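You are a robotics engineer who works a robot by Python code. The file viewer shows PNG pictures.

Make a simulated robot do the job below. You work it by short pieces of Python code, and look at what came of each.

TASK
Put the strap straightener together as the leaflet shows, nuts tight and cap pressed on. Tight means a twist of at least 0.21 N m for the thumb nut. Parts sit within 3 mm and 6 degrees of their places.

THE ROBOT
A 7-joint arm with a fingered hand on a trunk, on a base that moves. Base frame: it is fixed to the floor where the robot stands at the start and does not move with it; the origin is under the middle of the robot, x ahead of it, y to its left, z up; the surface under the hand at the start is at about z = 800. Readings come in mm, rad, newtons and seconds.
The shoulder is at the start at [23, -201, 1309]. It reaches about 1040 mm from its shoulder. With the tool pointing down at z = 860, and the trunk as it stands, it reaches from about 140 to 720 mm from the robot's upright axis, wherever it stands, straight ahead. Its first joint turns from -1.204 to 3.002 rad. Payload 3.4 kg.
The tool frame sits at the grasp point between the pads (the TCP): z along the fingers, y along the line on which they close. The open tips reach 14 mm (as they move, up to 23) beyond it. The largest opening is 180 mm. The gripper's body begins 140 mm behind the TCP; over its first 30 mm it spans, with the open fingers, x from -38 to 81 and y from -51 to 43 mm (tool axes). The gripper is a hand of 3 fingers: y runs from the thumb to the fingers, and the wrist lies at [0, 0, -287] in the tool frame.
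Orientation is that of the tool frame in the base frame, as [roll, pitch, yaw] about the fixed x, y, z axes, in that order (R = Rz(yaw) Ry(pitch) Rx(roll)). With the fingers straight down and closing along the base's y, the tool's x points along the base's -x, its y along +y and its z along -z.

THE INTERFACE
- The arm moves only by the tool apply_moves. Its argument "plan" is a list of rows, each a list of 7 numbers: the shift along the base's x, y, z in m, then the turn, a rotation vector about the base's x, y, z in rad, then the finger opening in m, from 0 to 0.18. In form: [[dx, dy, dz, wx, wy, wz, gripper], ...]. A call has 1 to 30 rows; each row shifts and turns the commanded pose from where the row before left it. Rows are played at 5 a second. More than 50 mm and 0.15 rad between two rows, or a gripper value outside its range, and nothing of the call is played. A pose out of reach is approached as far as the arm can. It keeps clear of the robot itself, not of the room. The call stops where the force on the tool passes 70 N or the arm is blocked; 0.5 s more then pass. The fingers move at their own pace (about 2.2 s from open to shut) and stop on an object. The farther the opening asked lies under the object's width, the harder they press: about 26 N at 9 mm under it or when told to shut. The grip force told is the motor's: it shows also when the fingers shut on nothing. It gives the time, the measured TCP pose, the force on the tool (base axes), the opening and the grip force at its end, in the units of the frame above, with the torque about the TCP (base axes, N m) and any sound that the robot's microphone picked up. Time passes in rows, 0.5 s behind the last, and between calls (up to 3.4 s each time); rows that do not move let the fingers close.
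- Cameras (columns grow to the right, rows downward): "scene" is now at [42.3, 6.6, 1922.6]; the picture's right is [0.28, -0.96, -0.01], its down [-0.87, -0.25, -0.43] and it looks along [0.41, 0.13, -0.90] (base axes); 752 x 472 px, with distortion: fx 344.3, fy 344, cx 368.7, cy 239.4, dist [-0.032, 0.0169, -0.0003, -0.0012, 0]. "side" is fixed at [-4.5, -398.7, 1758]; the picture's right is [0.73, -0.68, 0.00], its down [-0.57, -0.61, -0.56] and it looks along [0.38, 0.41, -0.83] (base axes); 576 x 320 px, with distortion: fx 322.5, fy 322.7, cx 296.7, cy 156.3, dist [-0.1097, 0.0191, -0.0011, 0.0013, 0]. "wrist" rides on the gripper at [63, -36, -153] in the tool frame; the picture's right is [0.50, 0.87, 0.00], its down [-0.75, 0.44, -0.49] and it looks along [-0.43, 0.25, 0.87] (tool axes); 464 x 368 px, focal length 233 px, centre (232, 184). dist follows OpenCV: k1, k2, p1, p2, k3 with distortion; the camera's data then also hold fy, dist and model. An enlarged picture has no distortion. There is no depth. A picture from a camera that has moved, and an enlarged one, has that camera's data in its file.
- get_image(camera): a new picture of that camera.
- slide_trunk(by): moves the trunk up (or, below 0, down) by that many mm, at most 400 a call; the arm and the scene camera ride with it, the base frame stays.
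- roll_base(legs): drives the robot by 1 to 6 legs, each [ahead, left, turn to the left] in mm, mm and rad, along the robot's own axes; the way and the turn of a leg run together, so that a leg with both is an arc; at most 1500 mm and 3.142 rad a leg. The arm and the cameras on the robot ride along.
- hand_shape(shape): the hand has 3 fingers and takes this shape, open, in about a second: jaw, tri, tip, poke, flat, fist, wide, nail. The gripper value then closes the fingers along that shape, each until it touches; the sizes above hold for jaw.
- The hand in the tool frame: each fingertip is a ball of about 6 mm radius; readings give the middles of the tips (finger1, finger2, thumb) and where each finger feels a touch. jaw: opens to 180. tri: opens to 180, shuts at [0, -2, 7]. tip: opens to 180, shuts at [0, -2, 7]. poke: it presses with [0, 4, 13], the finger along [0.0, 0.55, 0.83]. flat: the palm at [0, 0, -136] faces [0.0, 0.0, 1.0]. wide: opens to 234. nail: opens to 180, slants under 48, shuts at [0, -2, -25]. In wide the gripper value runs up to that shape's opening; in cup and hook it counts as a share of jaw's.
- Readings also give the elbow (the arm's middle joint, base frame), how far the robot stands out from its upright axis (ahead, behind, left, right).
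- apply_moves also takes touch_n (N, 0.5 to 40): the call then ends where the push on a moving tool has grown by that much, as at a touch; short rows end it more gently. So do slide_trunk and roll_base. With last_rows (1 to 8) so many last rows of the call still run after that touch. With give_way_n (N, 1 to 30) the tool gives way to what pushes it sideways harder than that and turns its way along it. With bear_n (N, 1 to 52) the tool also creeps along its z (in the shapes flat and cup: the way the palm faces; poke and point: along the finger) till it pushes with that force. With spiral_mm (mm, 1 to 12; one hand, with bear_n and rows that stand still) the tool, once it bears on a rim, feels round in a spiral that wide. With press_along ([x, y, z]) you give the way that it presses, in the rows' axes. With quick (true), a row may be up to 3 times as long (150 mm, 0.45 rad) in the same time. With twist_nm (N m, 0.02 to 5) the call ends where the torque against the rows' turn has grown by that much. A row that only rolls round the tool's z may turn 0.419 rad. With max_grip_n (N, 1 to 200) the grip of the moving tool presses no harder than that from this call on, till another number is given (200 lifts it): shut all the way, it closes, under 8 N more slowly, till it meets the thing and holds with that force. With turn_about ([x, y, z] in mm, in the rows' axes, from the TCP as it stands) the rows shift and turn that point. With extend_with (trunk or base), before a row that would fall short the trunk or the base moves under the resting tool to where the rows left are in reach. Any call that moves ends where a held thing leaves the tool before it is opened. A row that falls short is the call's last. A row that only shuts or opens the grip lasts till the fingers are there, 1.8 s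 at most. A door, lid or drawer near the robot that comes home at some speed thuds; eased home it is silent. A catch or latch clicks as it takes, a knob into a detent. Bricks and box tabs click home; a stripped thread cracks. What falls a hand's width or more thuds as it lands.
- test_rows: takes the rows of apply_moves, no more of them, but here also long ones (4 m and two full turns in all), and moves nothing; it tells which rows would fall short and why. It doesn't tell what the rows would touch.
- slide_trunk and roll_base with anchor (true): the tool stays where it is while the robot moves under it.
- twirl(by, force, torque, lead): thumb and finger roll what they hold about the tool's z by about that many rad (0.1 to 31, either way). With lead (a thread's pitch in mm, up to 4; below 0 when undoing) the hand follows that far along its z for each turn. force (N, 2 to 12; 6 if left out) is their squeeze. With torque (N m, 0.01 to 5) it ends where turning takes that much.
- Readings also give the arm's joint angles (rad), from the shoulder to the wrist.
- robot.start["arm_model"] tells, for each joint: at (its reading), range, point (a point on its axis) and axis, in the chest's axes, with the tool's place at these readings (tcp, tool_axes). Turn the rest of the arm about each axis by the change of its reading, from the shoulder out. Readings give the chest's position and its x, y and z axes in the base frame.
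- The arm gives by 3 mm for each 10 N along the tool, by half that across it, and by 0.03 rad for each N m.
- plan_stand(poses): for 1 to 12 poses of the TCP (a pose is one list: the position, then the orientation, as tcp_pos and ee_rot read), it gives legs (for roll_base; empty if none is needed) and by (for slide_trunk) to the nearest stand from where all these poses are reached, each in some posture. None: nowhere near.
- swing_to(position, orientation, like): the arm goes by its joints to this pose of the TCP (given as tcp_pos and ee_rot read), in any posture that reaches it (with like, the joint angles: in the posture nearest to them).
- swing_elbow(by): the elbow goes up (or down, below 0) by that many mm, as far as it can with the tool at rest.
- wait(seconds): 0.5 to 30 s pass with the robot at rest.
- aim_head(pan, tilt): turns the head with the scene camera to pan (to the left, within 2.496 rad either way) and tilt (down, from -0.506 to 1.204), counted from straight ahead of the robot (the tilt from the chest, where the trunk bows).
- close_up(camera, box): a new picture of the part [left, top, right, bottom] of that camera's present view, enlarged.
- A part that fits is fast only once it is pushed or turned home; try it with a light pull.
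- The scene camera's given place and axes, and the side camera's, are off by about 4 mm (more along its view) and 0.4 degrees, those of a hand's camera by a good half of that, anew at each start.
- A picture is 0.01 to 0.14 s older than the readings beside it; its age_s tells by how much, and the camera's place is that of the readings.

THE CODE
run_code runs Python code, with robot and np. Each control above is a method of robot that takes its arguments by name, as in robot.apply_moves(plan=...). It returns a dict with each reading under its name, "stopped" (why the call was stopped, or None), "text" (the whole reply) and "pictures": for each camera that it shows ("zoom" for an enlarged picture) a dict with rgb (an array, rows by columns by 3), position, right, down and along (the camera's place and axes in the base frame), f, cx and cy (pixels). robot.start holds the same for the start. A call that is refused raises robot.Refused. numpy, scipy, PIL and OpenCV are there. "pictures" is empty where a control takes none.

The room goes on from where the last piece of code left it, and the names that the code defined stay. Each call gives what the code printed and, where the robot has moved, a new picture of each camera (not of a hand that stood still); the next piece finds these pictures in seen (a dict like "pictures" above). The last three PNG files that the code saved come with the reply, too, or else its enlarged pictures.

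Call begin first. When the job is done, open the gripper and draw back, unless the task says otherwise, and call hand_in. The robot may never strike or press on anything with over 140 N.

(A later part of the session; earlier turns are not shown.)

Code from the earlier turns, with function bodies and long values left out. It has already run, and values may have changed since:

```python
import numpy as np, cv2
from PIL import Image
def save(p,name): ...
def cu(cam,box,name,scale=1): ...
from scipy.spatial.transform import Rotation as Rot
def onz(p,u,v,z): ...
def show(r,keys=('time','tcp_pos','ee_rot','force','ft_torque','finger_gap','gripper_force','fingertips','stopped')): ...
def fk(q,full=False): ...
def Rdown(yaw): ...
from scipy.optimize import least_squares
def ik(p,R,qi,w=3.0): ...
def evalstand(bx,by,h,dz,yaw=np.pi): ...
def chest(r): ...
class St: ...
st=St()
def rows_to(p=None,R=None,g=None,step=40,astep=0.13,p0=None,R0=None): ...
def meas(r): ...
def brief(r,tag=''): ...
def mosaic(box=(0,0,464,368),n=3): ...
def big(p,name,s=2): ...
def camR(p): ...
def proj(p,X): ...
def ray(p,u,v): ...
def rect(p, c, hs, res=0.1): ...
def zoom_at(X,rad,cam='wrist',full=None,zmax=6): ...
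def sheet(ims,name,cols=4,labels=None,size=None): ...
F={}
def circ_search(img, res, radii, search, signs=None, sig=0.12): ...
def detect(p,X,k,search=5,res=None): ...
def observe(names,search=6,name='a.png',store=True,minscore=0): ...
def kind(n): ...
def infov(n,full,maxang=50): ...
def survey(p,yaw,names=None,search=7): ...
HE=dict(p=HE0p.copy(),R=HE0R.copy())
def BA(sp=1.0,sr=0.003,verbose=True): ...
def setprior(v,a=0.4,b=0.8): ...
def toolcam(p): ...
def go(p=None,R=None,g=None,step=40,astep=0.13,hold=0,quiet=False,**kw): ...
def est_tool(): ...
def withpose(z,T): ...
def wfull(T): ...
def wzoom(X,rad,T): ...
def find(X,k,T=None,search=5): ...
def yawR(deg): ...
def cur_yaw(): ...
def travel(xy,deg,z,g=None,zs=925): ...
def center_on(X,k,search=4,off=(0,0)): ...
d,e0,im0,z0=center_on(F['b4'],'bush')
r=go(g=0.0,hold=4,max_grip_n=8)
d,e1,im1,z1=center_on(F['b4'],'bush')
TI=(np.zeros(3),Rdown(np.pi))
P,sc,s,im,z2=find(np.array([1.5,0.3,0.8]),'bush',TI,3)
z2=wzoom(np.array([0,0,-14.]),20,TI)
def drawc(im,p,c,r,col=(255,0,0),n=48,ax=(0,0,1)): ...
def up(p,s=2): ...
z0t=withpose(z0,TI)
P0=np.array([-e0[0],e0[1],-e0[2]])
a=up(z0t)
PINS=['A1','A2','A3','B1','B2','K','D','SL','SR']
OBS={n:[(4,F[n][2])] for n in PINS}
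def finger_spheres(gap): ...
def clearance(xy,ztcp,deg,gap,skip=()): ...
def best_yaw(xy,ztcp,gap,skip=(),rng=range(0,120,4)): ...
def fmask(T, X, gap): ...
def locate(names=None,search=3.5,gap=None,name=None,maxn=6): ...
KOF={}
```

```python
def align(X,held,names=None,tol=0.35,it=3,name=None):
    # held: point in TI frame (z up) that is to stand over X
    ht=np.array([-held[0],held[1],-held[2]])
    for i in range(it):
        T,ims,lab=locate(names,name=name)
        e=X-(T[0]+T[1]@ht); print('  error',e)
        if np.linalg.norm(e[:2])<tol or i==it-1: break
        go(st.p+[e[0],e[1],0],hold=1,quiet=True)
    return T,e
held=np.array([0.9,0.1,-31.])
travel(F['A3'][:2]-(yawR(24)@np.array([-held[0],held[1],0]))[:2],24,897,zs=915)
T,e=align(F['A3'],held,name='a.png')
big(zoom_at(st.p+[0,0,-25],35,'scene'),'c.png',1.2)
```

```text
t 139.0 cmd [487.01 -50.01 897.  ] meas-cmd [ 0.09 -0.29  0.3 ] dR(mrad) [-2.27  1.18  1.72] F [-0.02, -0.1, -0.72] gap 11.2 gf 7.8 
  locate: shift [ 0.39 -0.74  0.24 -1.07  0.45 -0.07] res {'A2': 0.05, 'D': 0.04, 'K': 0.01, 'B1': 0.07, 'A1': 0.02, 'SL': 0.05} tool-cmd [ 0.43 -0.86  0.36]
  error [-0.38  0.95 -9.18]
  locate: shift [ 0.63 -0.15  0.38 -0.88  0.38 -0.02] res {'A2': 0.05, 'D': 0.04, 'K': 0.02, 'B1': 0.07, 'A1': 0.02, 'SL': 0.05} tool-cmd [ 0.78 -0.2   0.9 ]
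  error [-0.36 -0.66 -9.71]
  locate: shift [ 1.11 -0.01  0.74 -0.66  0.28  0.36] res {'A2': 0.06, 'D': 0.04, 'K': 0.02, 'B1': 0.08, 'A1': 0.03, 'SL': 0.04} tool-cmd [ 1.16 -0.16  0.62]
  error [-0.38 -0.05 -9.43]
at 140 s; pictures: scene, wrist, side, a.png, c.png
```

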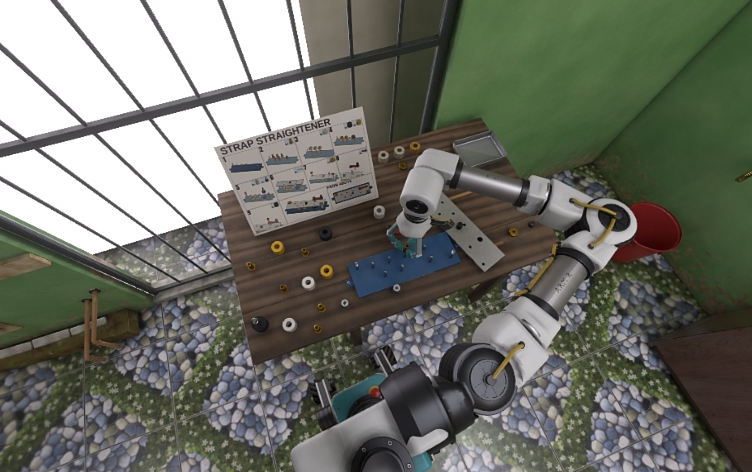

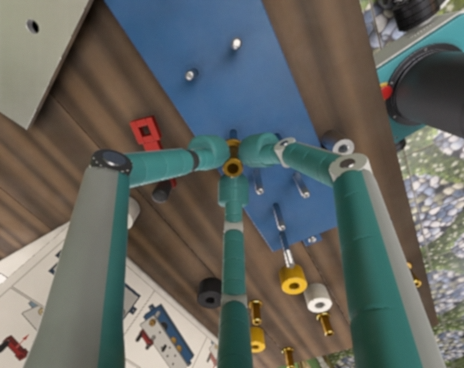

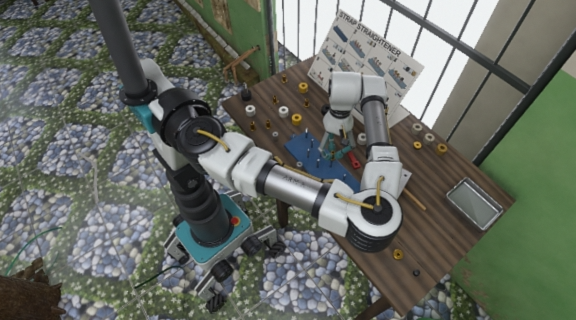

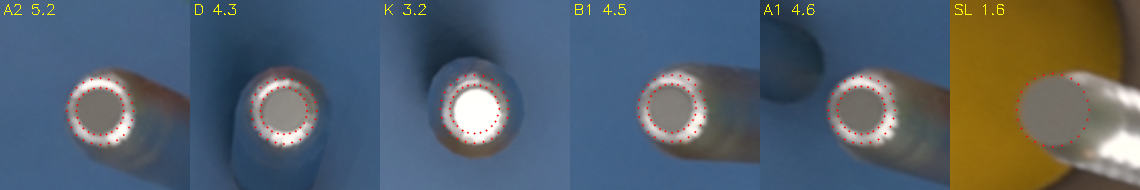

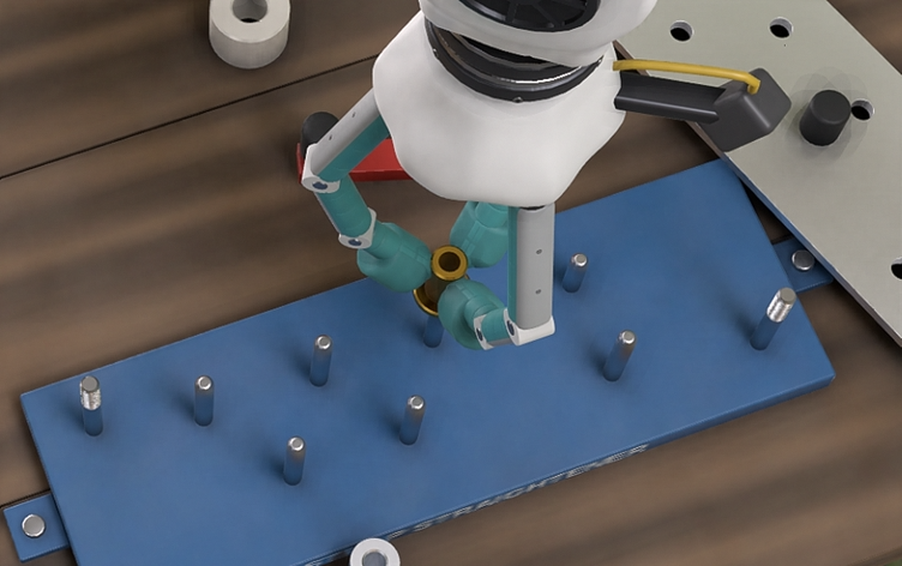

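```python
r=go([st.p[0],st.p[1],875],step=2.0,touch_n=3,hold=2)
big(wzoom(np.array([0,0,-14.]),20,TI),'a.png',1.5)
if not r['stopped']:
    r=go([st.p[0],st.p[1],838],step=2.0,touch_n=3,hold=2)
print(r['text'])
big(wzoom(np.array([0,0,-14.]),20,TI),'b.png',1.5)
big(zoom_at(st.p+[0,0,-15],35,'scene'),'c.png',1.2)
```

```text
t 143.0 cmd [486.27 -49.72 875.  ] meas-cmd [0.23 0.82 0.2 ] dR(mrad) [-2.27  1.18  1.72] F [0.06, -0.2, -0.1] gap 12.2 gf 5.7 
 t 147.3 cmd [486.27 -49.72 845.4 ] meas-cmd [ 0.93 -0.88  0.  ] dR(mrad) [-2.27  1.18  1.72] F [0.6, 0.8, 0.5] gap 12.3 gf 7.2 STOP:stopped in row 19: the force on the tool changed by as much as was asked; the commanded pose now lies on the row's line, as far along as the tool got
time: 147.3
tcp_pos: [487.2, -50.6, 845.4]
ee_rot: [-3.14, -0.002, -2.721]
force: [0.6, 0.8, 0.5]
ft_torque: [0.01, 0.03, -0.03]
finger_gap: 12.3
gripper_force: 7.2
shape: tip
fingertips: [[9.3, 4.1, 7.3], [-11.5, 5.7, 6.5], [-0.2, -11.0, 6.3]]
touch: [[5.3, 2.3, 7.9], [-7.6, 4.5, 7.3], [-0.2, -7.6, 6.2]]
joint angles: [1.731, 1.318, -1.784, 2.107, -1.632, 1.445, 1.944]
elbow: [261.4, -321.8, 1183.2]
joints allow a turn about the tool's z of: [1.047, -4.887]
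trunk travel left (down, up): [-288.0, 255.0]
robot x, y, heading: [86.8, 244.9, 0.004]
stands out: [495.0, 271.0, 251.0, 647.0]
chest position: [116.7, 240.7, 1180.4]
chest axes: [[0.9963, 0.0037, -0.0855], [-0.0033, 1.0, 0.0053], [0.0856, -0.005, 0.9963]]
head pan, tilt: [-0.45, 1.148]
stopped in row 19: the force on the tool changed by as much as was asked; the commanded pose now lies on the row's line, as far along as the tool got
at 147 s; pictures: scene, wrist, side, a.png, b.png, c.png
```

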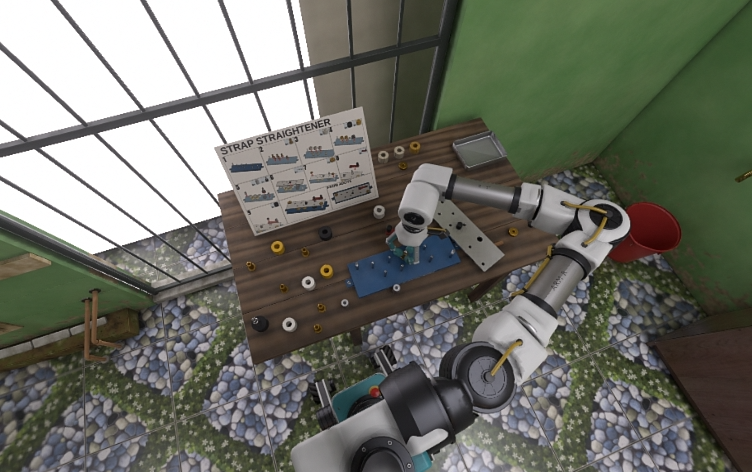

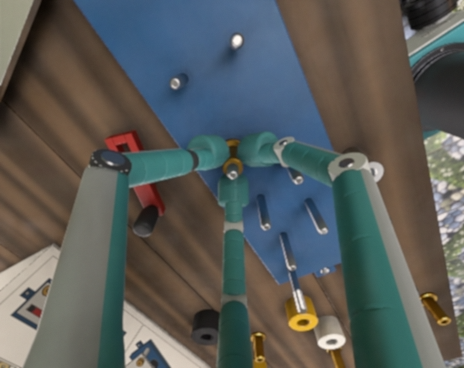

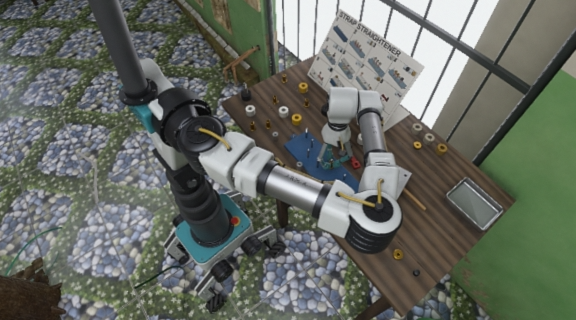

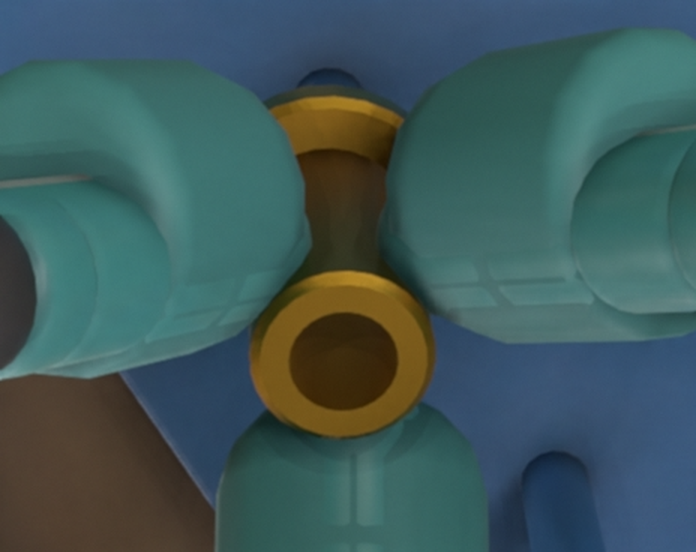

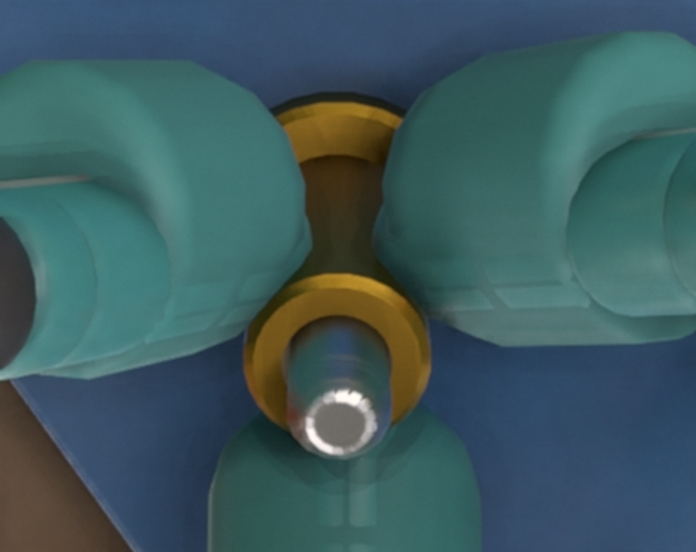

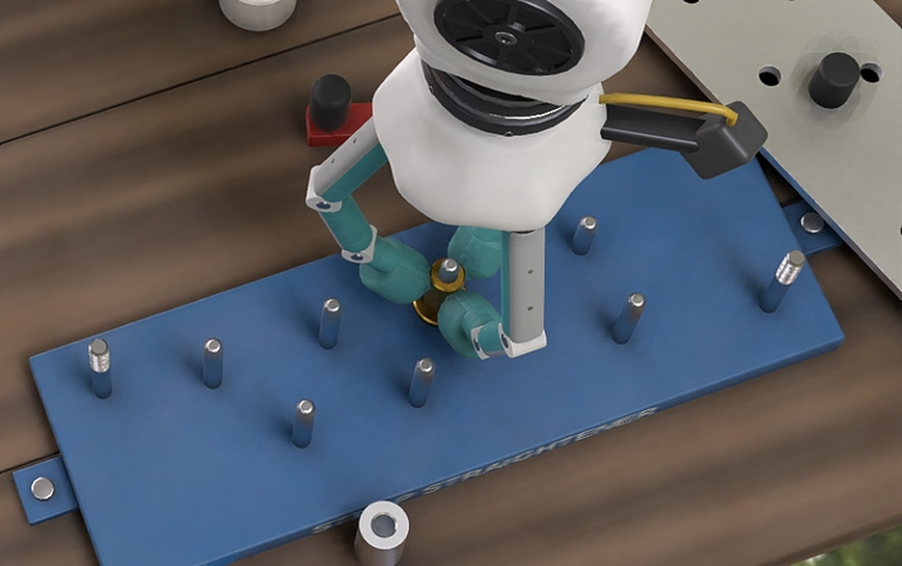

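```python
def release(g,z=900):
    go(g=g,hold=3,quiet=True)
    r=go([st.p[0],st.p[1],z],step=10,hold=1,touch_n=6)
    return r
release(0.026,885)
T,_,_=locate()
z=wzoom(np.r_[F['A3'][:2],835],25,T); a=up(z)
drawc(a,z,np.r_[F['A3'][:2],844.6],6.5); drawc(a,z,np.r_[F['A3'][:2],812],12,(0,255,0)); drawc(a,z,F['A3'],2,(0,0,255))
Image.fromarray(a).save('a.png')
OBS['A3'].append((7.5,845)); OBS.pop('b4',None)
```

```text
t 151.2 cmd [486.27 -49.72 885.  ] meas-cmd [-0.87  0.32 -0.4 ] dR(mrad) [-1.45 -0.65  1.71] F [0.1, 0.6, 0.2] gap 26.6 gf 0.0 
  locate: shift [ 0.7   0.47  0.1  -0.51  0.29  0.32] res {'A2': 0.05, 'D': 0.03, 'K': 0.04, 'B1': 0.07, 'A1': 0.08} tool-cmd [ 0.35  0.59 -0.06]
at 151 s; pictures: scene, wrist, side, a.png
```

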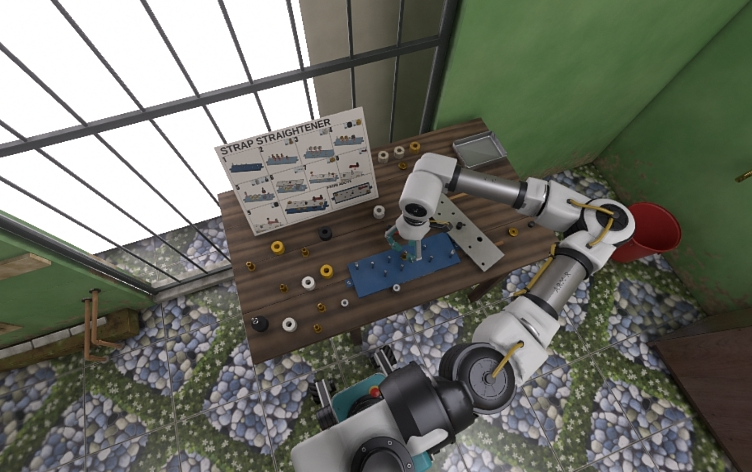

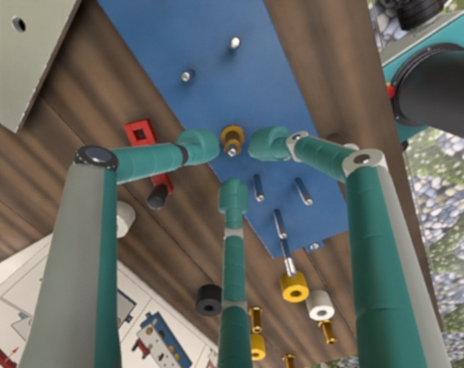

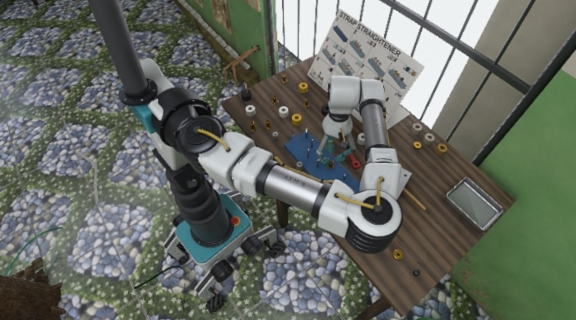

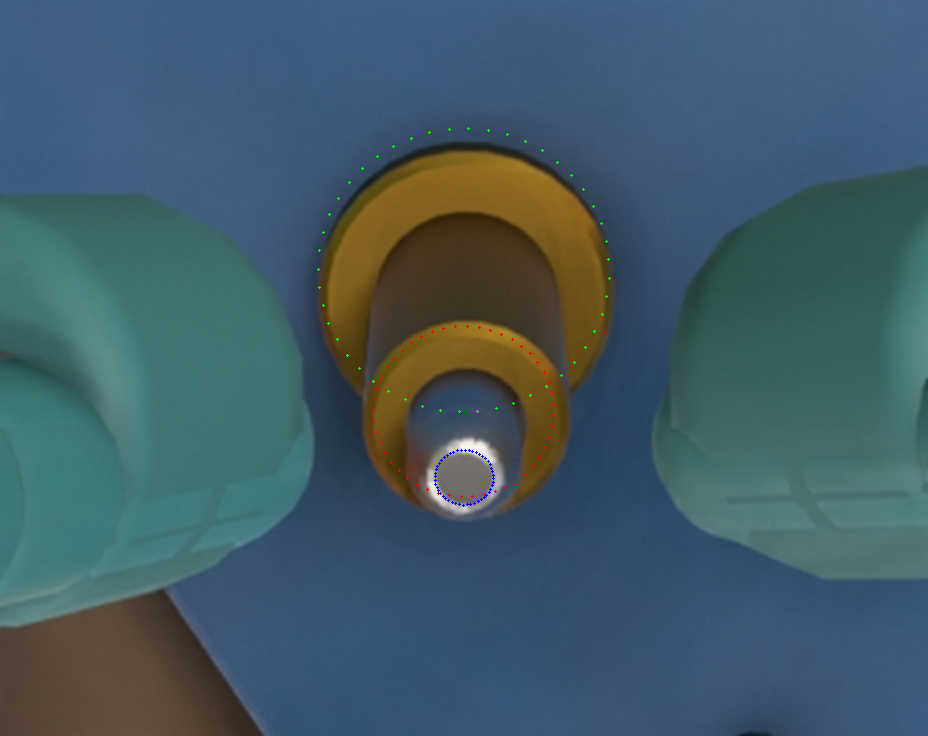

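```python
ims=[]
for n in ('B1','A2','D'):
    z=wzoom(np.r_[F[n][:2],815],8,T); a=up(z,2)
    for zz,c in ((812,(255,0,0)),(815,(0,255,0))): drawc(a,z,np.r_[F[n][:2],zz],4,c,n=24)
    ims.append(a[220:520,314:614])
sheet(ims,'a.png',3,size=400)
```

```text
at 151 s; pictures: a.png
```

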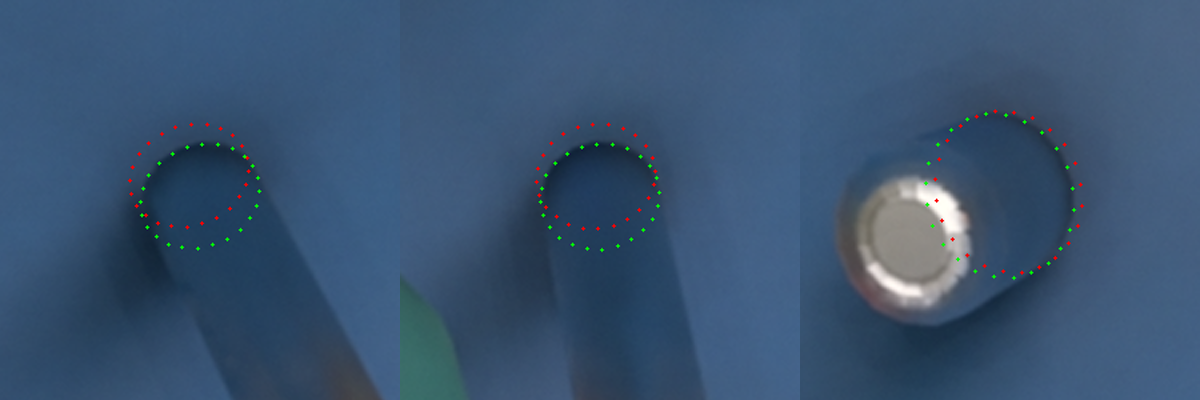

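```python
def pick(n,deg,gopen,zg,k=None,off=(-0.7,0.3),grip=8,zs=915,hover=30,name='a.png',lift=905):
    k=k or kind(n)
    print('clearance',clearance(F[n],zg,deg,gopen*1000,skip=(n,)))
    travel(F[n],deg,zg+hover,g=gopen,zs=zs)
    d,e,im,z=center_on(F[n],k,5,off)
    if np.linalg.norm(d)>5: raise Exception('far off')
    T=est_tool(); F[n]=T[0]+T[1]@e
    go(st.p+d,quiet=True); r=go([st.p[0],st.p[1],zg],step=6,touch_n=3,hold=1,quiet=True)
    if r['stopped']: raise Exception('touched on the way down')
    for i in range(2):
        d,e0,im0,z0=center_on(F[n],k,4,off)
        if np.linalg.norm(d)<0.5 or i==1: break
        go(st.p+d,hold=1,quiet=True)
    r=go(g=0.0,hold=3,max_grip_n=min(grip,6),quiet=True)
    if grip>6: r=go(hold=2,max_grip_n=grip,quiet=True)
    print('  gap',r['finger_gap'],'gf',r['gripper_force'],'touch',r.get('touch'))
    go(st.p+[0,0,12],step=6,quiet=True); go([st.p[0],st.p[1],lift],step=20,hold=2)
    P0=np.array([-e0[0],e0[1],-e0[2]])
    P,sc,s,im,z=find(P0,k,TI,4); print('  held top (TI)',P,'before',P0,'scale %.3f score %.1f'%(sc,s))
    st.P0=P0; st.z0=withpose(z0,TI)
    OBS.pop(n,None)
    return P
def show_bush(P,name='a.png'):
    z2=wzoom(np.array([0,0,-14.]),20,TI)
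    a=up(z2,1.5); drawc(a,z2,P,4.35); drawc(a,z2,P-[0,0,27.6],7.5); drawc(a,z2,P-[0,0,28.5],12,(0,255,0))
    Image.fromarray(a).save(name)
for n in ['b1','b2','b3','b5','b6']:
    L=best_yaw(F[n],832,34,skip=(n,)); print(n,[round(x[0][0]) for x in L])
P=pick('b3',24,0.032,832); show_bush(P)
```

```text
b1 [33, 32, 32, 31, 32, 32, 33, 34, 35, 36, 38, 40, 42, 44, 46, 49, 51, 54, 56, 54, 51, 49, 46, 44, 42, 40, 38, 36, 35, 34]
b2 [12, 13, 15, 16, 18, 20, 23, 25, 27, 30, 32, 35, 35, 32, 30, 27, 25, 23, 20, 18, 16, 15, 13, 12, 11, 10, 10, 10, 10, 11]
b3 [25, 23, 22, 21, 20, 20, 19, 19, 20, 20, 21, 23, 24, 26, 28, 29, 30, 31, 32, 33, 35, 37, 39, 41, 38, 36, 33, 31, 29, 27]
b5 [4, 4, 5, 7, 8, 10, 12, 15, 17, 20, 22, 25, 27, 30, 30, 27, 25, 22, 20, 18, 16, 14, 13, 11, 9, 7, 6, 5, 4, 3]
b6 [21, 19, 18, 17, 15, 15, 14, 14, 11, 9, 7, 6, 5, 4, 3, 4, 4, 5, 7, 8, 10, 12, 15, 17, 20, 22, 25, 27, 25, 23]
clearance (np.float64(20.29629167215492), 'y1')
 t 156.1 cmd [633.1  219.86 862.  ] meas-cmd [-0.3   1.74 -2.1 ] dR(mrad) [-2.27  1.18  1.72] F [-0.01, 0.18, -0.26] gap 33.5 gf 0.0 
  part in tool [ 0.44 -1.88 28.56] scale 1.009 score 3.9
  part in tool [-1.28  0.55 -0.84] scale 1.009 score 4.1
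  part in tool [-1.34  0.72 -0.96] scale 1.012 score 4.2
  gap 11.3 gf 7.4 touch [[5.3, 4.7, 6.6], [-5.7, 3.7, 7.4], [-1.0, -5.6, 7.4]]
 t 164.6 cmd [633.38 217.87 905.  ] meas-cmd [-1.78  0.03 -0.5 ] dR(mrad) [-2.27  1.18  1.72] F [-0.16, 0.08, -0.31] gap 10.6 gf 8.2 
  held top (TI) [-0.    1.76  0.96] before [1.34 0.72 0.96] scale 1.009 score 4.4
at 165 s; pictures: scene, wrist, side, a.png
```

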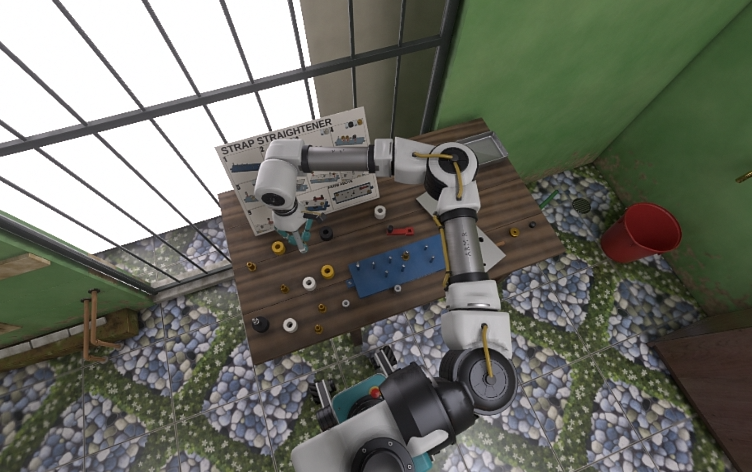

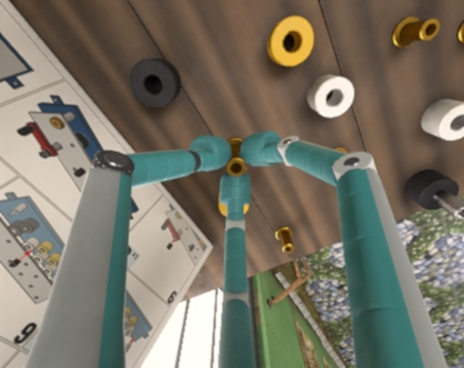

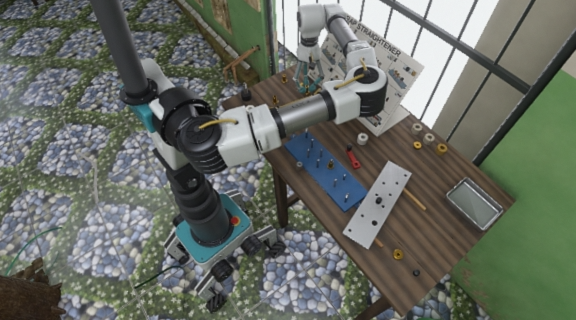

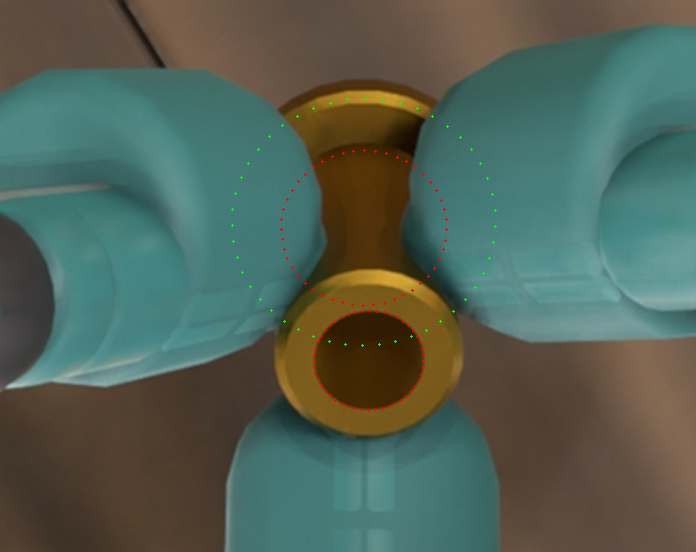

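```python
CAMDIR=np.arctan2(HE['p'][1],-HE['p'][0])
def arcfit(z,P,arcs,srch=2.5,half=28):
    I=cv2.GaussianBlur(np.sqrt(z['rgb'].astype(np.float32))*16,(0,0),0.9)
    a=np.arange(-srch,srch+1e-6,0.1); DX,DY=[x.ravel() for x in np.meshgrid(a,a)]
    tot=-0.02*(DX**2+DY**2)
    for rr,dz,hf in arcs:
        th=CAMDIR+np.radians(np.linspace(-hf,hf,25))
        vals=[]
        for e in (-0.15,0.15):
            X=np.stack([P[0]+DX[:,None]+(rr+e)*np.cos(th),P[1]+DY[:,None]+(rr+e)*np.sin(th),np.full((len(DX),25),P[2]+dz)],-1)
            uv=(proj(z,X.reshape(-1,3))-0.5).reshape(len(DX),25,2).astype(np.float32)
            vals.append(cv2.remap(I,uv[...,0],uv[...,1],cv2.INTER_LINEAR))
        tot=tot+np.sqrt(np.sqrt(((vals[1]-vals[0])**2).mean(-1))).mean(1)
    i=tot.argmax(); return np.array([DX[i],DY[i],0])
def bush_bottom(P,name='a.png'):
    z2=wzoom(np.array([0,0,-14.]),20,TI)
    d=arcfit(z2,P,[(7.5,-27.6,24),(12,-28.7,26)])
    a=up(z2,1); drawc(a,z2,P,4.35); drawc(a,z2,P+d-[0,0,27.6],7.5); drawc(a,z2,P+d-[0,0,28.7],12,(0,255,0))
    print('  bottom offset',d,'tilt deg %.1f'%np.degrees(np.linalg.norm(d)/28))
    return P+d*1.12-[0,0,31.6],a
def place(pin,deg,held,zseat,gopen,zs=925,ztop=None,tn=3,mid=None,names=None,zup=895,stop_above=0):
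    # held: bottom centre in TI; zseat: height at which the bottom is seated
    ztop=F[pin][2] if ztop is None else ztop
    zh=ztop+7-held[2]
    travel(F[pin][:2]-(yawR(deg)@np.array([-held[0],held[1],0]))[:2],deg,zh,zs=zs)
    T,e=align(F[pin],held,names,tol=0.5)
    if np.linalg.norm(e[:2])>1.2: raise Exception('not aligned')
    zt=zseat-held[2]
    r=go([st.p[0],st.p[1],zt-3+stop_above+(3 if stop_above else 0)],step=2.0,touch_n=tn,hold=1)
    print('  seat expected at',zt,'reached',st.p[2])
    img=wzoom(np.array([0,0,-14.]),max(20,gopen*600),TI)['rgb']
    if st.p[2]>zt+2.0+stop_above:
        sheet([img],'b.png'); raise Exception('stopped high')
    release(gopen,zup)
    return img
def check(pin,circles,rad=25,zc=835,names=None):
    T,_,_=locate(names)
    z=wzoom(np.r_[F[pin][:2],zc],rad,T); a=up(z,1)
    for (rr,zz),c in zip(circles,[(255,0,0),(0,255,0),(0,0,255)]): drawc(a,z,np.r_[F[pin][:2],zz],rr,c,n=24)
    return a
H,a=bush_bottom(P)
b=place('A2',24,H,814,0.026); OBS['A2'].append((7.5,847))
c=check('A2',[(6.5,846.8),(12,815.5)]); sheet([a,b,c],'a.png',3)
```

```text
bottom offset [-0.6 -0.4  0. ] tilt deg 1.5
 t 169.0 cmd [494.13   1.18 894.94] meas-cmd [ 0.47  2.72 -2.04] dR(mrad) [-2.27  1.18  1.72] F [0.09, -0.08, -0.73] gap 10.6 gf 8.1 
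  locate: shift [ 0.73  0.81 -0.49  0.15 -0.19  0.3 ] res {'B2': 0.04, 'A1': 0.01, 'A3': 0.04, 'SL': 0.01} tool-cmd [ 0.92  1.9  -1.3 ]
  error [-0.9  -1.85 -5.7 ]
  locate: shift [ 0.52  1.39 -0.8   0.17 -0.07 -0.1 ] res {'B2': 0.05, 'A3': 0.05, 'A1': 0.01, 'SL': 0.01} tool-cmd [ 0.62  1.94 -0.97]
  error [ 0.3  -0.04 -6.03]
 t 175.8 cmd [493.23  -0.67 844.  ] meas-cmd [0.77 1.27 0.  ] dR(mrad) [-1.45 -0.65  1.71] F [-0.4, 0.4, 1.5] gap 11.9 gf 7.6 STOP:stopped in row 28: the force on the tool changed by as much as was asked; the commanded pose now lies on the row's line, as far along as the tool got
  seat expected at 844.6369373144441 reached 844.0
 t 180.2 cmd [493.23  -0.67 895.  ] meas-cmd [ 1.27 -0.33 -1.1 ] dR(mrad) [-2.27  1.18  1.72] F [0.3, 0.1, -0.2] gap 25.8 gf 0.1 
  locate: shift [-0.18  0.63  0.05  0.21 -0.06  0.13] res {'B2': 0.02, 'A3': 0.02, 'A1': 0.02, 'SL': 0.02} tool-cmd [ 0.32  0.49 -0.39]
at 180 s; pictures: scene, wrist, side, a.png
```

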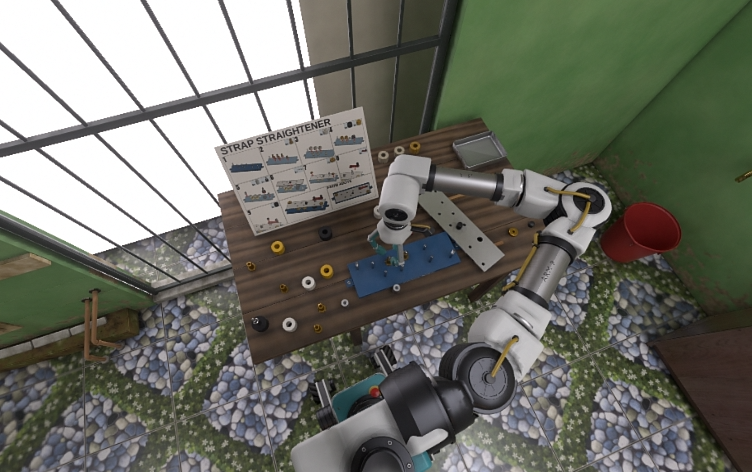

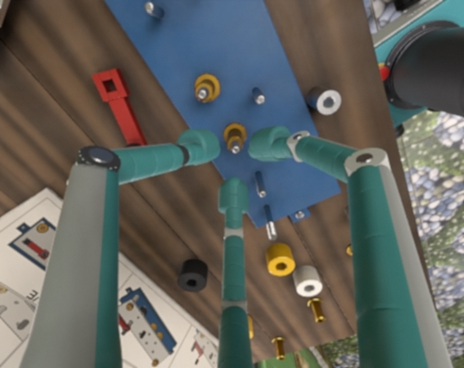

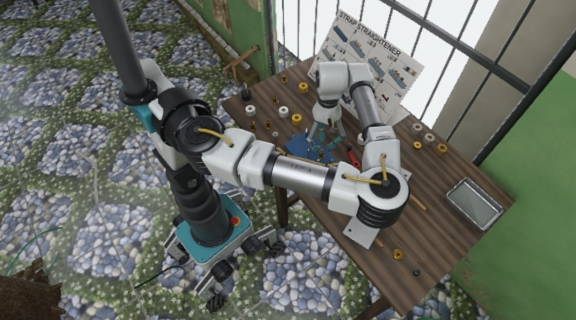

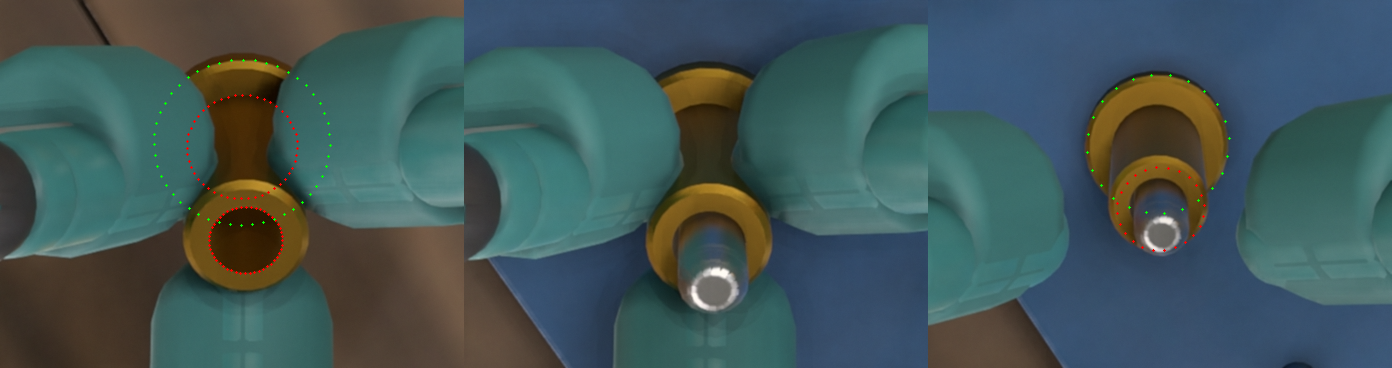

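```python
def do_bush(n,d1,pin,d2,name):
    P=pick(n,d1,0.032,832,off=(-0.3,0.5)); H,a=bush_bottom(P)
    b=place(pin,d2,H,814,0.026); OBS[pin].append((7.5,847))
    c=check(pin,[(6.5,846.8),(12,815.5)]); sheet([a,b,c],name,3)
do_bush('b5',56,'A1',92,'a.png')
```

```text
clearance (np.float64(29.951075519710393), 's1')
 t 185.4 cmd [452.25 240.25 862.  ] meas-cmd [0.05 0.15 0.  ] dR(mrad) [-2.86 -6.02 -1.8 ] F [-0.16, 0.0, -0.22] gap 32.7 gf 0.0 
  part in tool [ 0.35 -0.05 29.5 ] scale 1.009 score 4.3
  part in tool [-0.47  0.3  -0.34] scale 1.006 score 4.4
  gap 10.1 gf 5.3 touch [[6.3, 4.9, 6.7], [-7.9, 5.0, 6.0], [-1.8, -4.5, 7.1]]
 t 192.0 cmd [452.34 239.41 905.  ] meas-cmd [-0.24  1.69 -0.2 ] dR(mrad) [-2.86 -6.02 -1.8 ] F [-0.18, -0.02, -0.05] gap 10.0 gf 5.1 
  held top (TI) [0.89 2.33 0.34] before [0.47 0.3  0.34] scale 1.000 score 4.9
  bottom offset [-0.7 -0.6  0. ] tilt deg 1.9
 t 195.8 cmd [499.84  53.74 895.52] meas-cmd [ 2.26  1.76 -0.02] dR(mrad) [-1.91 -2.66  0.89] F [-0.42, 0.53, -0.62] gap 10.2 gf 5.4 
  locate: shift [ 0.11  1.41  0.34 -0.36 -0.03 -0.06] res {'A2': 0.11, 'B2': 0.04, 'A3': 0.08, 'SL': 0.03} tool-cmd [1.02 2.11 0.33]
  error [-1.09 -2.05 -7.33]
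  locate: shift [ 0.21  1.3   0.92 -0.42  0.02 -0.1 ] res {'A2': 0.11, 'B2': 0.03, 'A3': 0.09, 'SL': 0.02} tool-cmd [1.11 1.67 1.11]
  error [-0.08  0.39 -8.1 ]
 t 202.3 cmd [498.75  51.69 844.9 ] meas-cmd [2.05 0.91 0.  ] dR(mrad) [ 0.09 -2.59  0.89] F [1.0, 2.2, 1.9] gap 9.9 gf 7.7 STOP:stopped in row 27: the force on the tool changed by as much as was asked; the commanded pose now lies on the row's line, as far along as the tool got
  seat expected at 845.2565627854954 reached 844.9
 t 206.8 cmd [498.75  51.69 895.  ] meas-cmd [1.25 0.11 1.  ] dR(mrad) [ 0.09 -2.59  0.89] F [-0.3, -0.2, -0.6] gap 25.3 gf 0.1 
  locate: shift [ 0.81  0.95  1.06 -0.53 -0.01 -0.28] res {'A2': 0.1, 'B2': 0.03, 'A3': 0.09, 'SL': 0.01} tool-cmd [1.31 0.99 1.46]
at 207 s; pictures: scene, wrist, side, a.png
```

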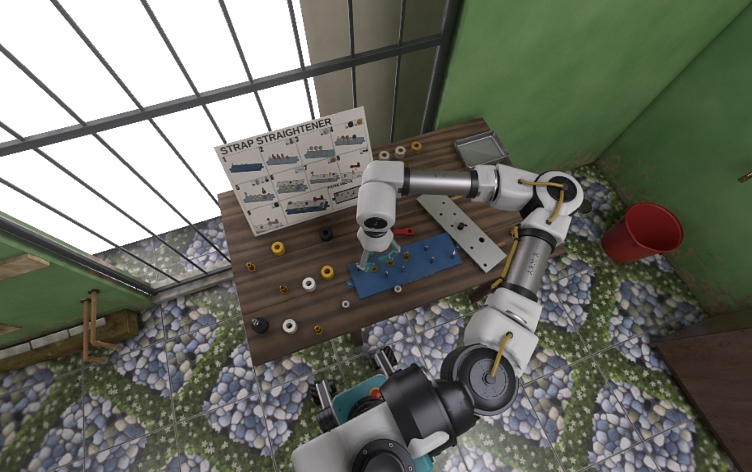

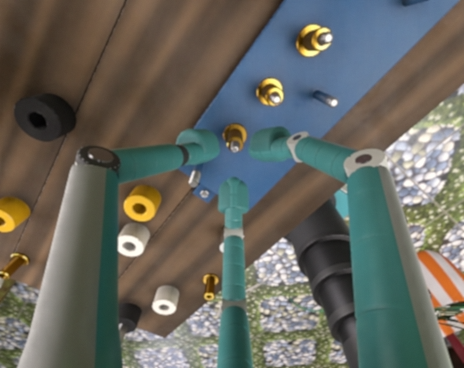

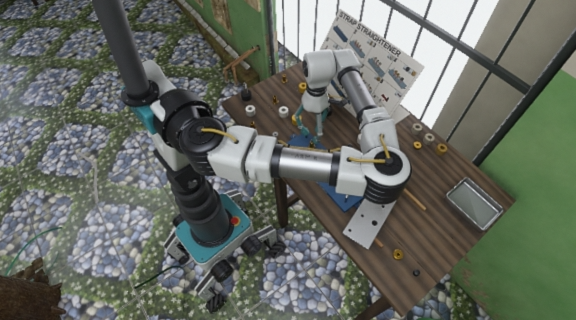

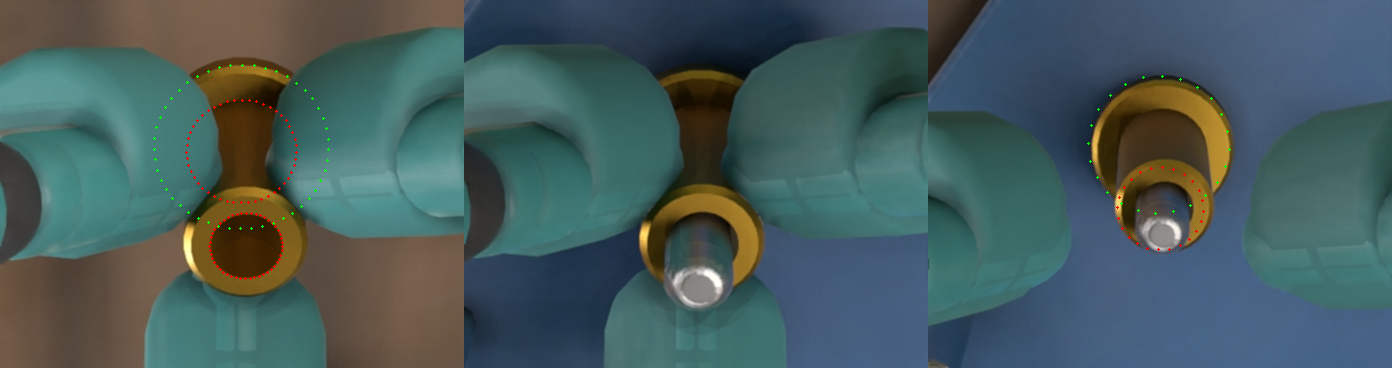

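```python
do_bush('b6',96,'B1',84,'a.png')
do_bush('b2',48,'B2',84,'b.png')
```

```text
clearance (np.float64(35.09717724009533), 'w2')
 t 211.2 cmd [402.38 272.52 862.  ] meas-cmd [1.32 1.78 2.1 ] dR(mrad) [ 3.26 -2.26  1.07] F [0.32, -0.17, -0.38] gap 31.2 gf 0.0 
  part in tool [ 1.77  0.31 30.51] scale 1.009 score 4.6
  part in tool [-1.32  0.14  0.11] scale 1.009 score 4.6
  part in tool [-0.35 -0.22  0.03] scale 1.006 score 4.5
  gap 10.0 gf 8.0 touch [[4.4, 5.4, 6.7], [-8.5, 4.8, 6.8], [-1.2, -3.8, 7.0]]
 t 218.8 cmd [403.04 271.54 905.  ] meas-cmd [0.56 0.66 1.  ] dR(mrad) [ 3.37 -3.25  4.07] F [-0.11, 0.19, -0.2] gap 9.3 gf 8.0 
  held top (TI) [ 0.8   2.28 -0.03] before [ 0.35 -0.22 -0.03] scale 1.006 score 5.1
  bottom offset [-0.8 -0.1  0. ] tilt deg 1.6
 t 222.9 cmd [460.97  31.51 895.96] meas-cmd [0.03 0.09 0.84] dR(mrad) [-5.91  1.21  2.51] F [-0.06, 0.33, -0.58] gap 9.2 gf 7.6 
  locate: shift [-1.03  0.93  0.65  0.02  0.15  0.14] res {'A2': 0.02, 'B2': 0.03, 'A3': 0.03} tool-cmd [-1.02  0.96  0.99]
  error [ 1.05 -0.81 -7.99]
  locate: shift [-0.73  0.44  0.6  -0.03  0.07  0.33] res {'A2': 0.04, 'B2': 0.02, 'A3': 0.03} tool-cmd [-0.89  0.8   0.5 ]
  error [-0.08  0.11 -7.5 ]
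 t 229.6 cmd [462.02  30.7  846.1 ] meas-cmd [-0.42  0.6   0.  ] dR(mrad) [-3.71  2.99  2.51] F [-2.8, -0.6, 0.1] gap 10.6 gf 8.2 STOP:stopped in row 28: the force on the tool changed by as much as was asked; the commanded pose now lies on the row's line, as far along as the tool got
  seat expected at 845.6322392560438 reached 846.1
 t 233.8 cmd [462.02  30.7  895.  ] meas-cmd [0.58 0.3  0.3 ] dR(mrad) [-3.92  1.    2.51] F [0.8, 0.6, -0.2] gap 27.8 gf 0.0 
  locate: shift [-0.82  0.77  0.23  0.44 -0.17  1.22] res {'A2': 0.07, 'B2': 0.02, 'A3': 0.02, 'SL': 0.07} tool-cmd [-0.59  0.89  0.35]
clearance (np.float64(34.746920109715475), 'w1')
 t 238.3 cmd [553.39 319.   862.  ] meas-cmd [ 1.31 -0.    0.1 ] dR(mrad) [1.65 3.34 5.83] F [0.08, -0.08, -0.22] gap 34.5 gf 0.0 
  part in tool [-0.55 -0.18 29.25] scale 1.003 score 4.3
  part in tool [ 1.41 -0.28 -0.62] scale 1.003 score 4.3
  part in tool [-0.55  0.53 -0.83] scale 1.003 score 4.6
  gap 14.2 gf 5.5 touch [[7.6, 3.8, 6.6], [-4.5, 4.1, 6.6], [1.1, -7.3, 6.1]]
 t 245.7 cmd [553.51 316.94 905.  ] meas-cmd [-0.11 -0.74 -0.6 ] dR(mrad) [-0.58  5.34  4.83] F [0.1, -0.24, -0.22] gap 14.3 gf 5.6 
  held top (TI) [-3.07 -0.73  0.83] before [0.55 0.53 0.83] scale 1.006 score 5.0
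  bottom offset [-0.1 -0.1  0. ] tilt deg 0.3
 t 250.3 cmd [453.13 -16.73 894.98] meas-cmd [1.47 0.43 0.32] dR(mrad) [0.46 4.57 8.52] F [0.17, 0.14, -0.34] gap 12.1 gf 5.6 
  locate: shift [ 0.07 -0.23  0.96  0.87 -0.14  0.8 ] res {'A3': 0.08, 'B1': 0.04, 'A1': 0.03, 'K': 0.04} tool-cmd [ 0.66 -0.05  1.09]
  error [-0.58  0.01 -8.09]
  locate: shift [ 0.53 -0.01  0.85  0.95 -0.2   1.49] res {'A3': 0.08, 'B1': 0.05, 'A1': 0.04, 'K': 0.05} tool-cmd [1.31 0.35 0.85]
  error [-0.65 -0.41 -7.85]
  locate: shift [ 0.26 -0.11 -0.21  0.8  -0.16  1.66] res {'A3': 0.06, 'B1': 0.02, 'A1': 0.05, 'K': 0.06} tool-cmd [ 0.46 -0.06  0.28]
  error [ 0.85  0.42 -7.27]
 t 257.4 cmd [451.9  -17.13 845.8 ] meas-cmd [ 1.4  -1.37  0.  ] dR(mrad) [0.47 4.57 6.52] F [0.6, -0.8, 1.0] gap 14.0 gf 7.9 STOP:stopped in row 27: the force on the tool changed by as much as was asked; the commanded pose now lies on the row's line, as far along as the tool got
  seat expected at 844.7728287391813 reached 845.8
 t 261.5 cmd [451.9  -17.13 895.  ] meas-cmd [ 2.   -0.37 -1.5 ] dR(mrad) [0.26 2.58 6.52] F [-1.4, 0.1, -0.1] gap 25.8 gf 0.0 
  locate: shift [-0.04  0.25 -0.35  1.02 -0.12  1.73] res {'A3': 0.08, 'B1': 0.03, 'A1': 0.05, 'K': 0.07} tool-cmd [ 0.77  0.1  -0.95]
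at 262 s; pictures: scene, wrist, side, a.png, b.png
```

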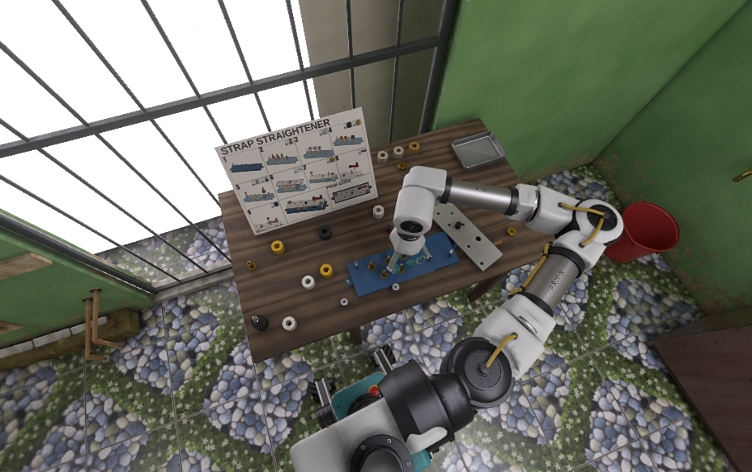

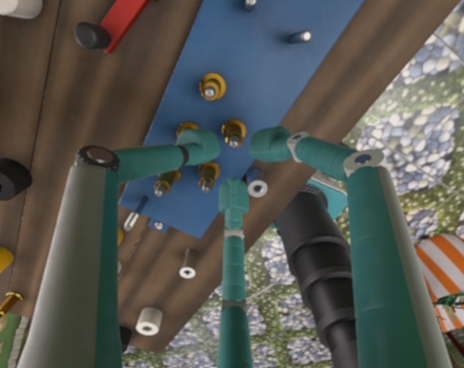

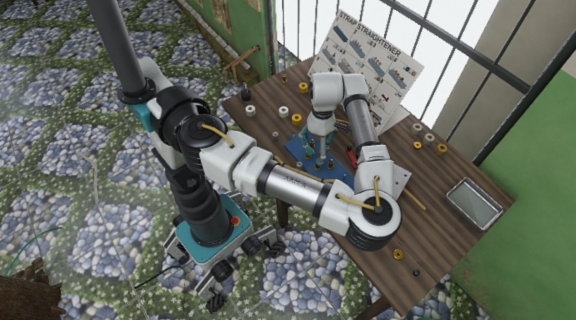

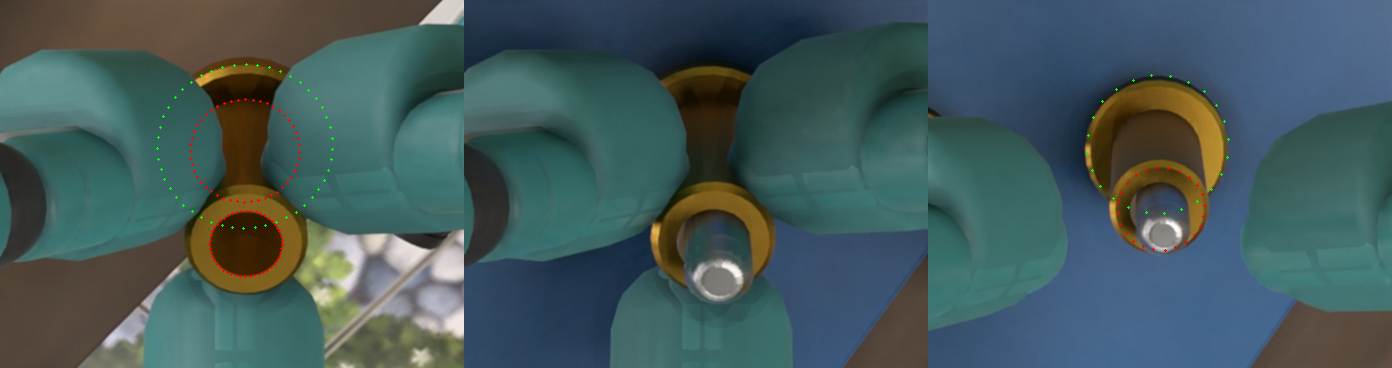

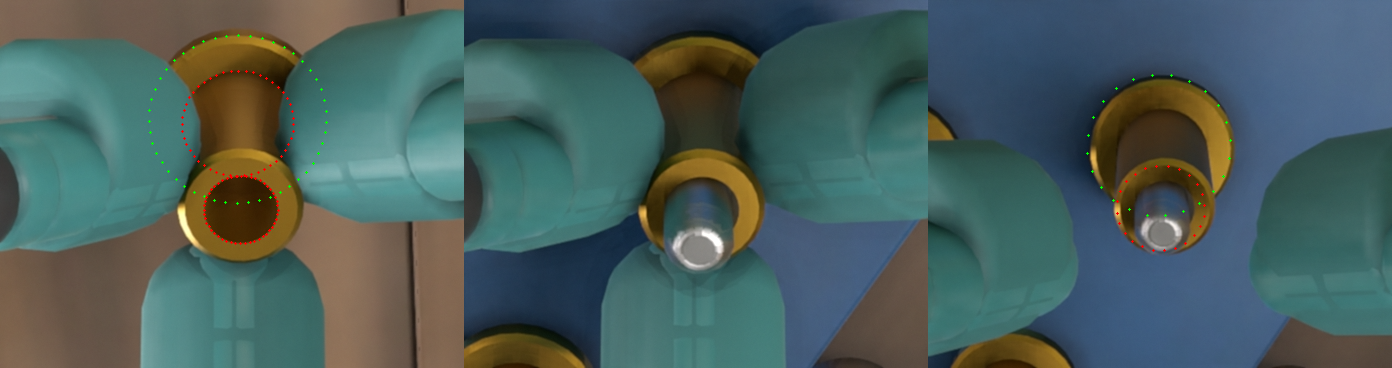

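```python
do_bush('b1',30,'K',24,'a.png')
```

```text
clearance (np.float64(35.181600871896535), 'y1')
 t 266.7 cmd [661.56 385.19 862.  ] meas-cmd [ 0.34 -0.79  0.6 ] dR(mrad) [-5.77  4.74  9.  ] F [-0.31, -0.02, -0.43] gap 31.9 gf 0.1 
  part in tool [-1.36  0.53 29.63] scale 1.006 score 4.3
  part in tool [-0.16 -0.4  -0.8 ] scale 1.006 score 4.5
  part in tool [ 0.14  0.67 -0.92] scale 1.006 score 4.4
  gap 12.3 gf 7.8 touch [[5.1, 3.3, 6.3], [-6.8, 5.2, 7.1], [-1.7, -6.1, 6.1]]
 t 274.0 cmd [662.8 384.9 905. ] meas-cmd [ 1.9 -1.8  1.1] dR(mrad) [-5.77  4.74  9.  ] F [-0.07, 0.0, -0.36] gap 12.3 gf 8.0 
  held top (TI) [0.86 0.98 0.92] before [-0.14  0.67  0.92] scale 1.006 score 5.0
  bottom offset [ 0.  -0.7  0. ] tilt deg 1.4
 t 279.9 cmd [ 440.69 -111.64  894.71] meas-cmd [0.61 1.74 0.39] dR(mrad) [-3.56  9.36  7.71] F [0.22, 0.1, -1.12] gap 12.1 gf 7.7 
  locate: shift [-0.15  0.18 -0.4  -0.52  0.31  1.66] res {'B2': 0.02, 'A2': 0.04, 'B1': 0.07, 'SR': 0.03} tool-cmd [ 0.09  0.88 -0.24]
  error [ 0.15 -0.78 -6.75]
  locate: shift [ 0.57  0.88  0.38 -0.15  0.24  1.28] res {'B2': 0.05, 'A2': 0.06, 'B1': 0.06, 'SR': 0.03} tool-cmd [0.63 0.45 0.18]
  error [-0.54  0.42 -7.17]
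  locate: shift [ 1.05  0.65  0.46 -0.17  0.07  1.5 ] res {'B2': 0.04, 'A2': 0.05, 'B1': 0.07, 'SR': 0.04} tool-cmd [1.37 0.05 0.25]
  error [-0.74  0.4  -7.25]
 t 286.9 cmd [ 440.31 -112.    845.9 ] meas-cmd [ 0.59 -1.8   0.  ] dR(mrad) [-3.56  9.36  7.71] F [-1.4, -0.5, 0.0] gap 12.2 gf 7.5 STOP:stopped in row 28: the force on the tool changed by as much as was asked; the commanded pose now lies on the row's line, as far along as the tool got
  seat expected at 844.6793646987063 reached 845.9
 t 291.1 cmd [ 440.31 -112.    895.  ] meas-cmd [-0.21 -1.2  -2.  ] dR(mrad) [-3.82  7.05  6.72] F [0.2, -0.5, 0.1] gap 26.2 gf 0.0 
  locate: shift [ 0.76 -0.3  -0.4  -0.77  0.31  2.17] res {'B2': 0.03, 'A2': 0.04, 'B1': 0.07, 'SR': 0.05} tool-cmd [ 0.68 -0.78 -1.2 ]
at 291 s; pictures: scene, wrist, side, a.png
```

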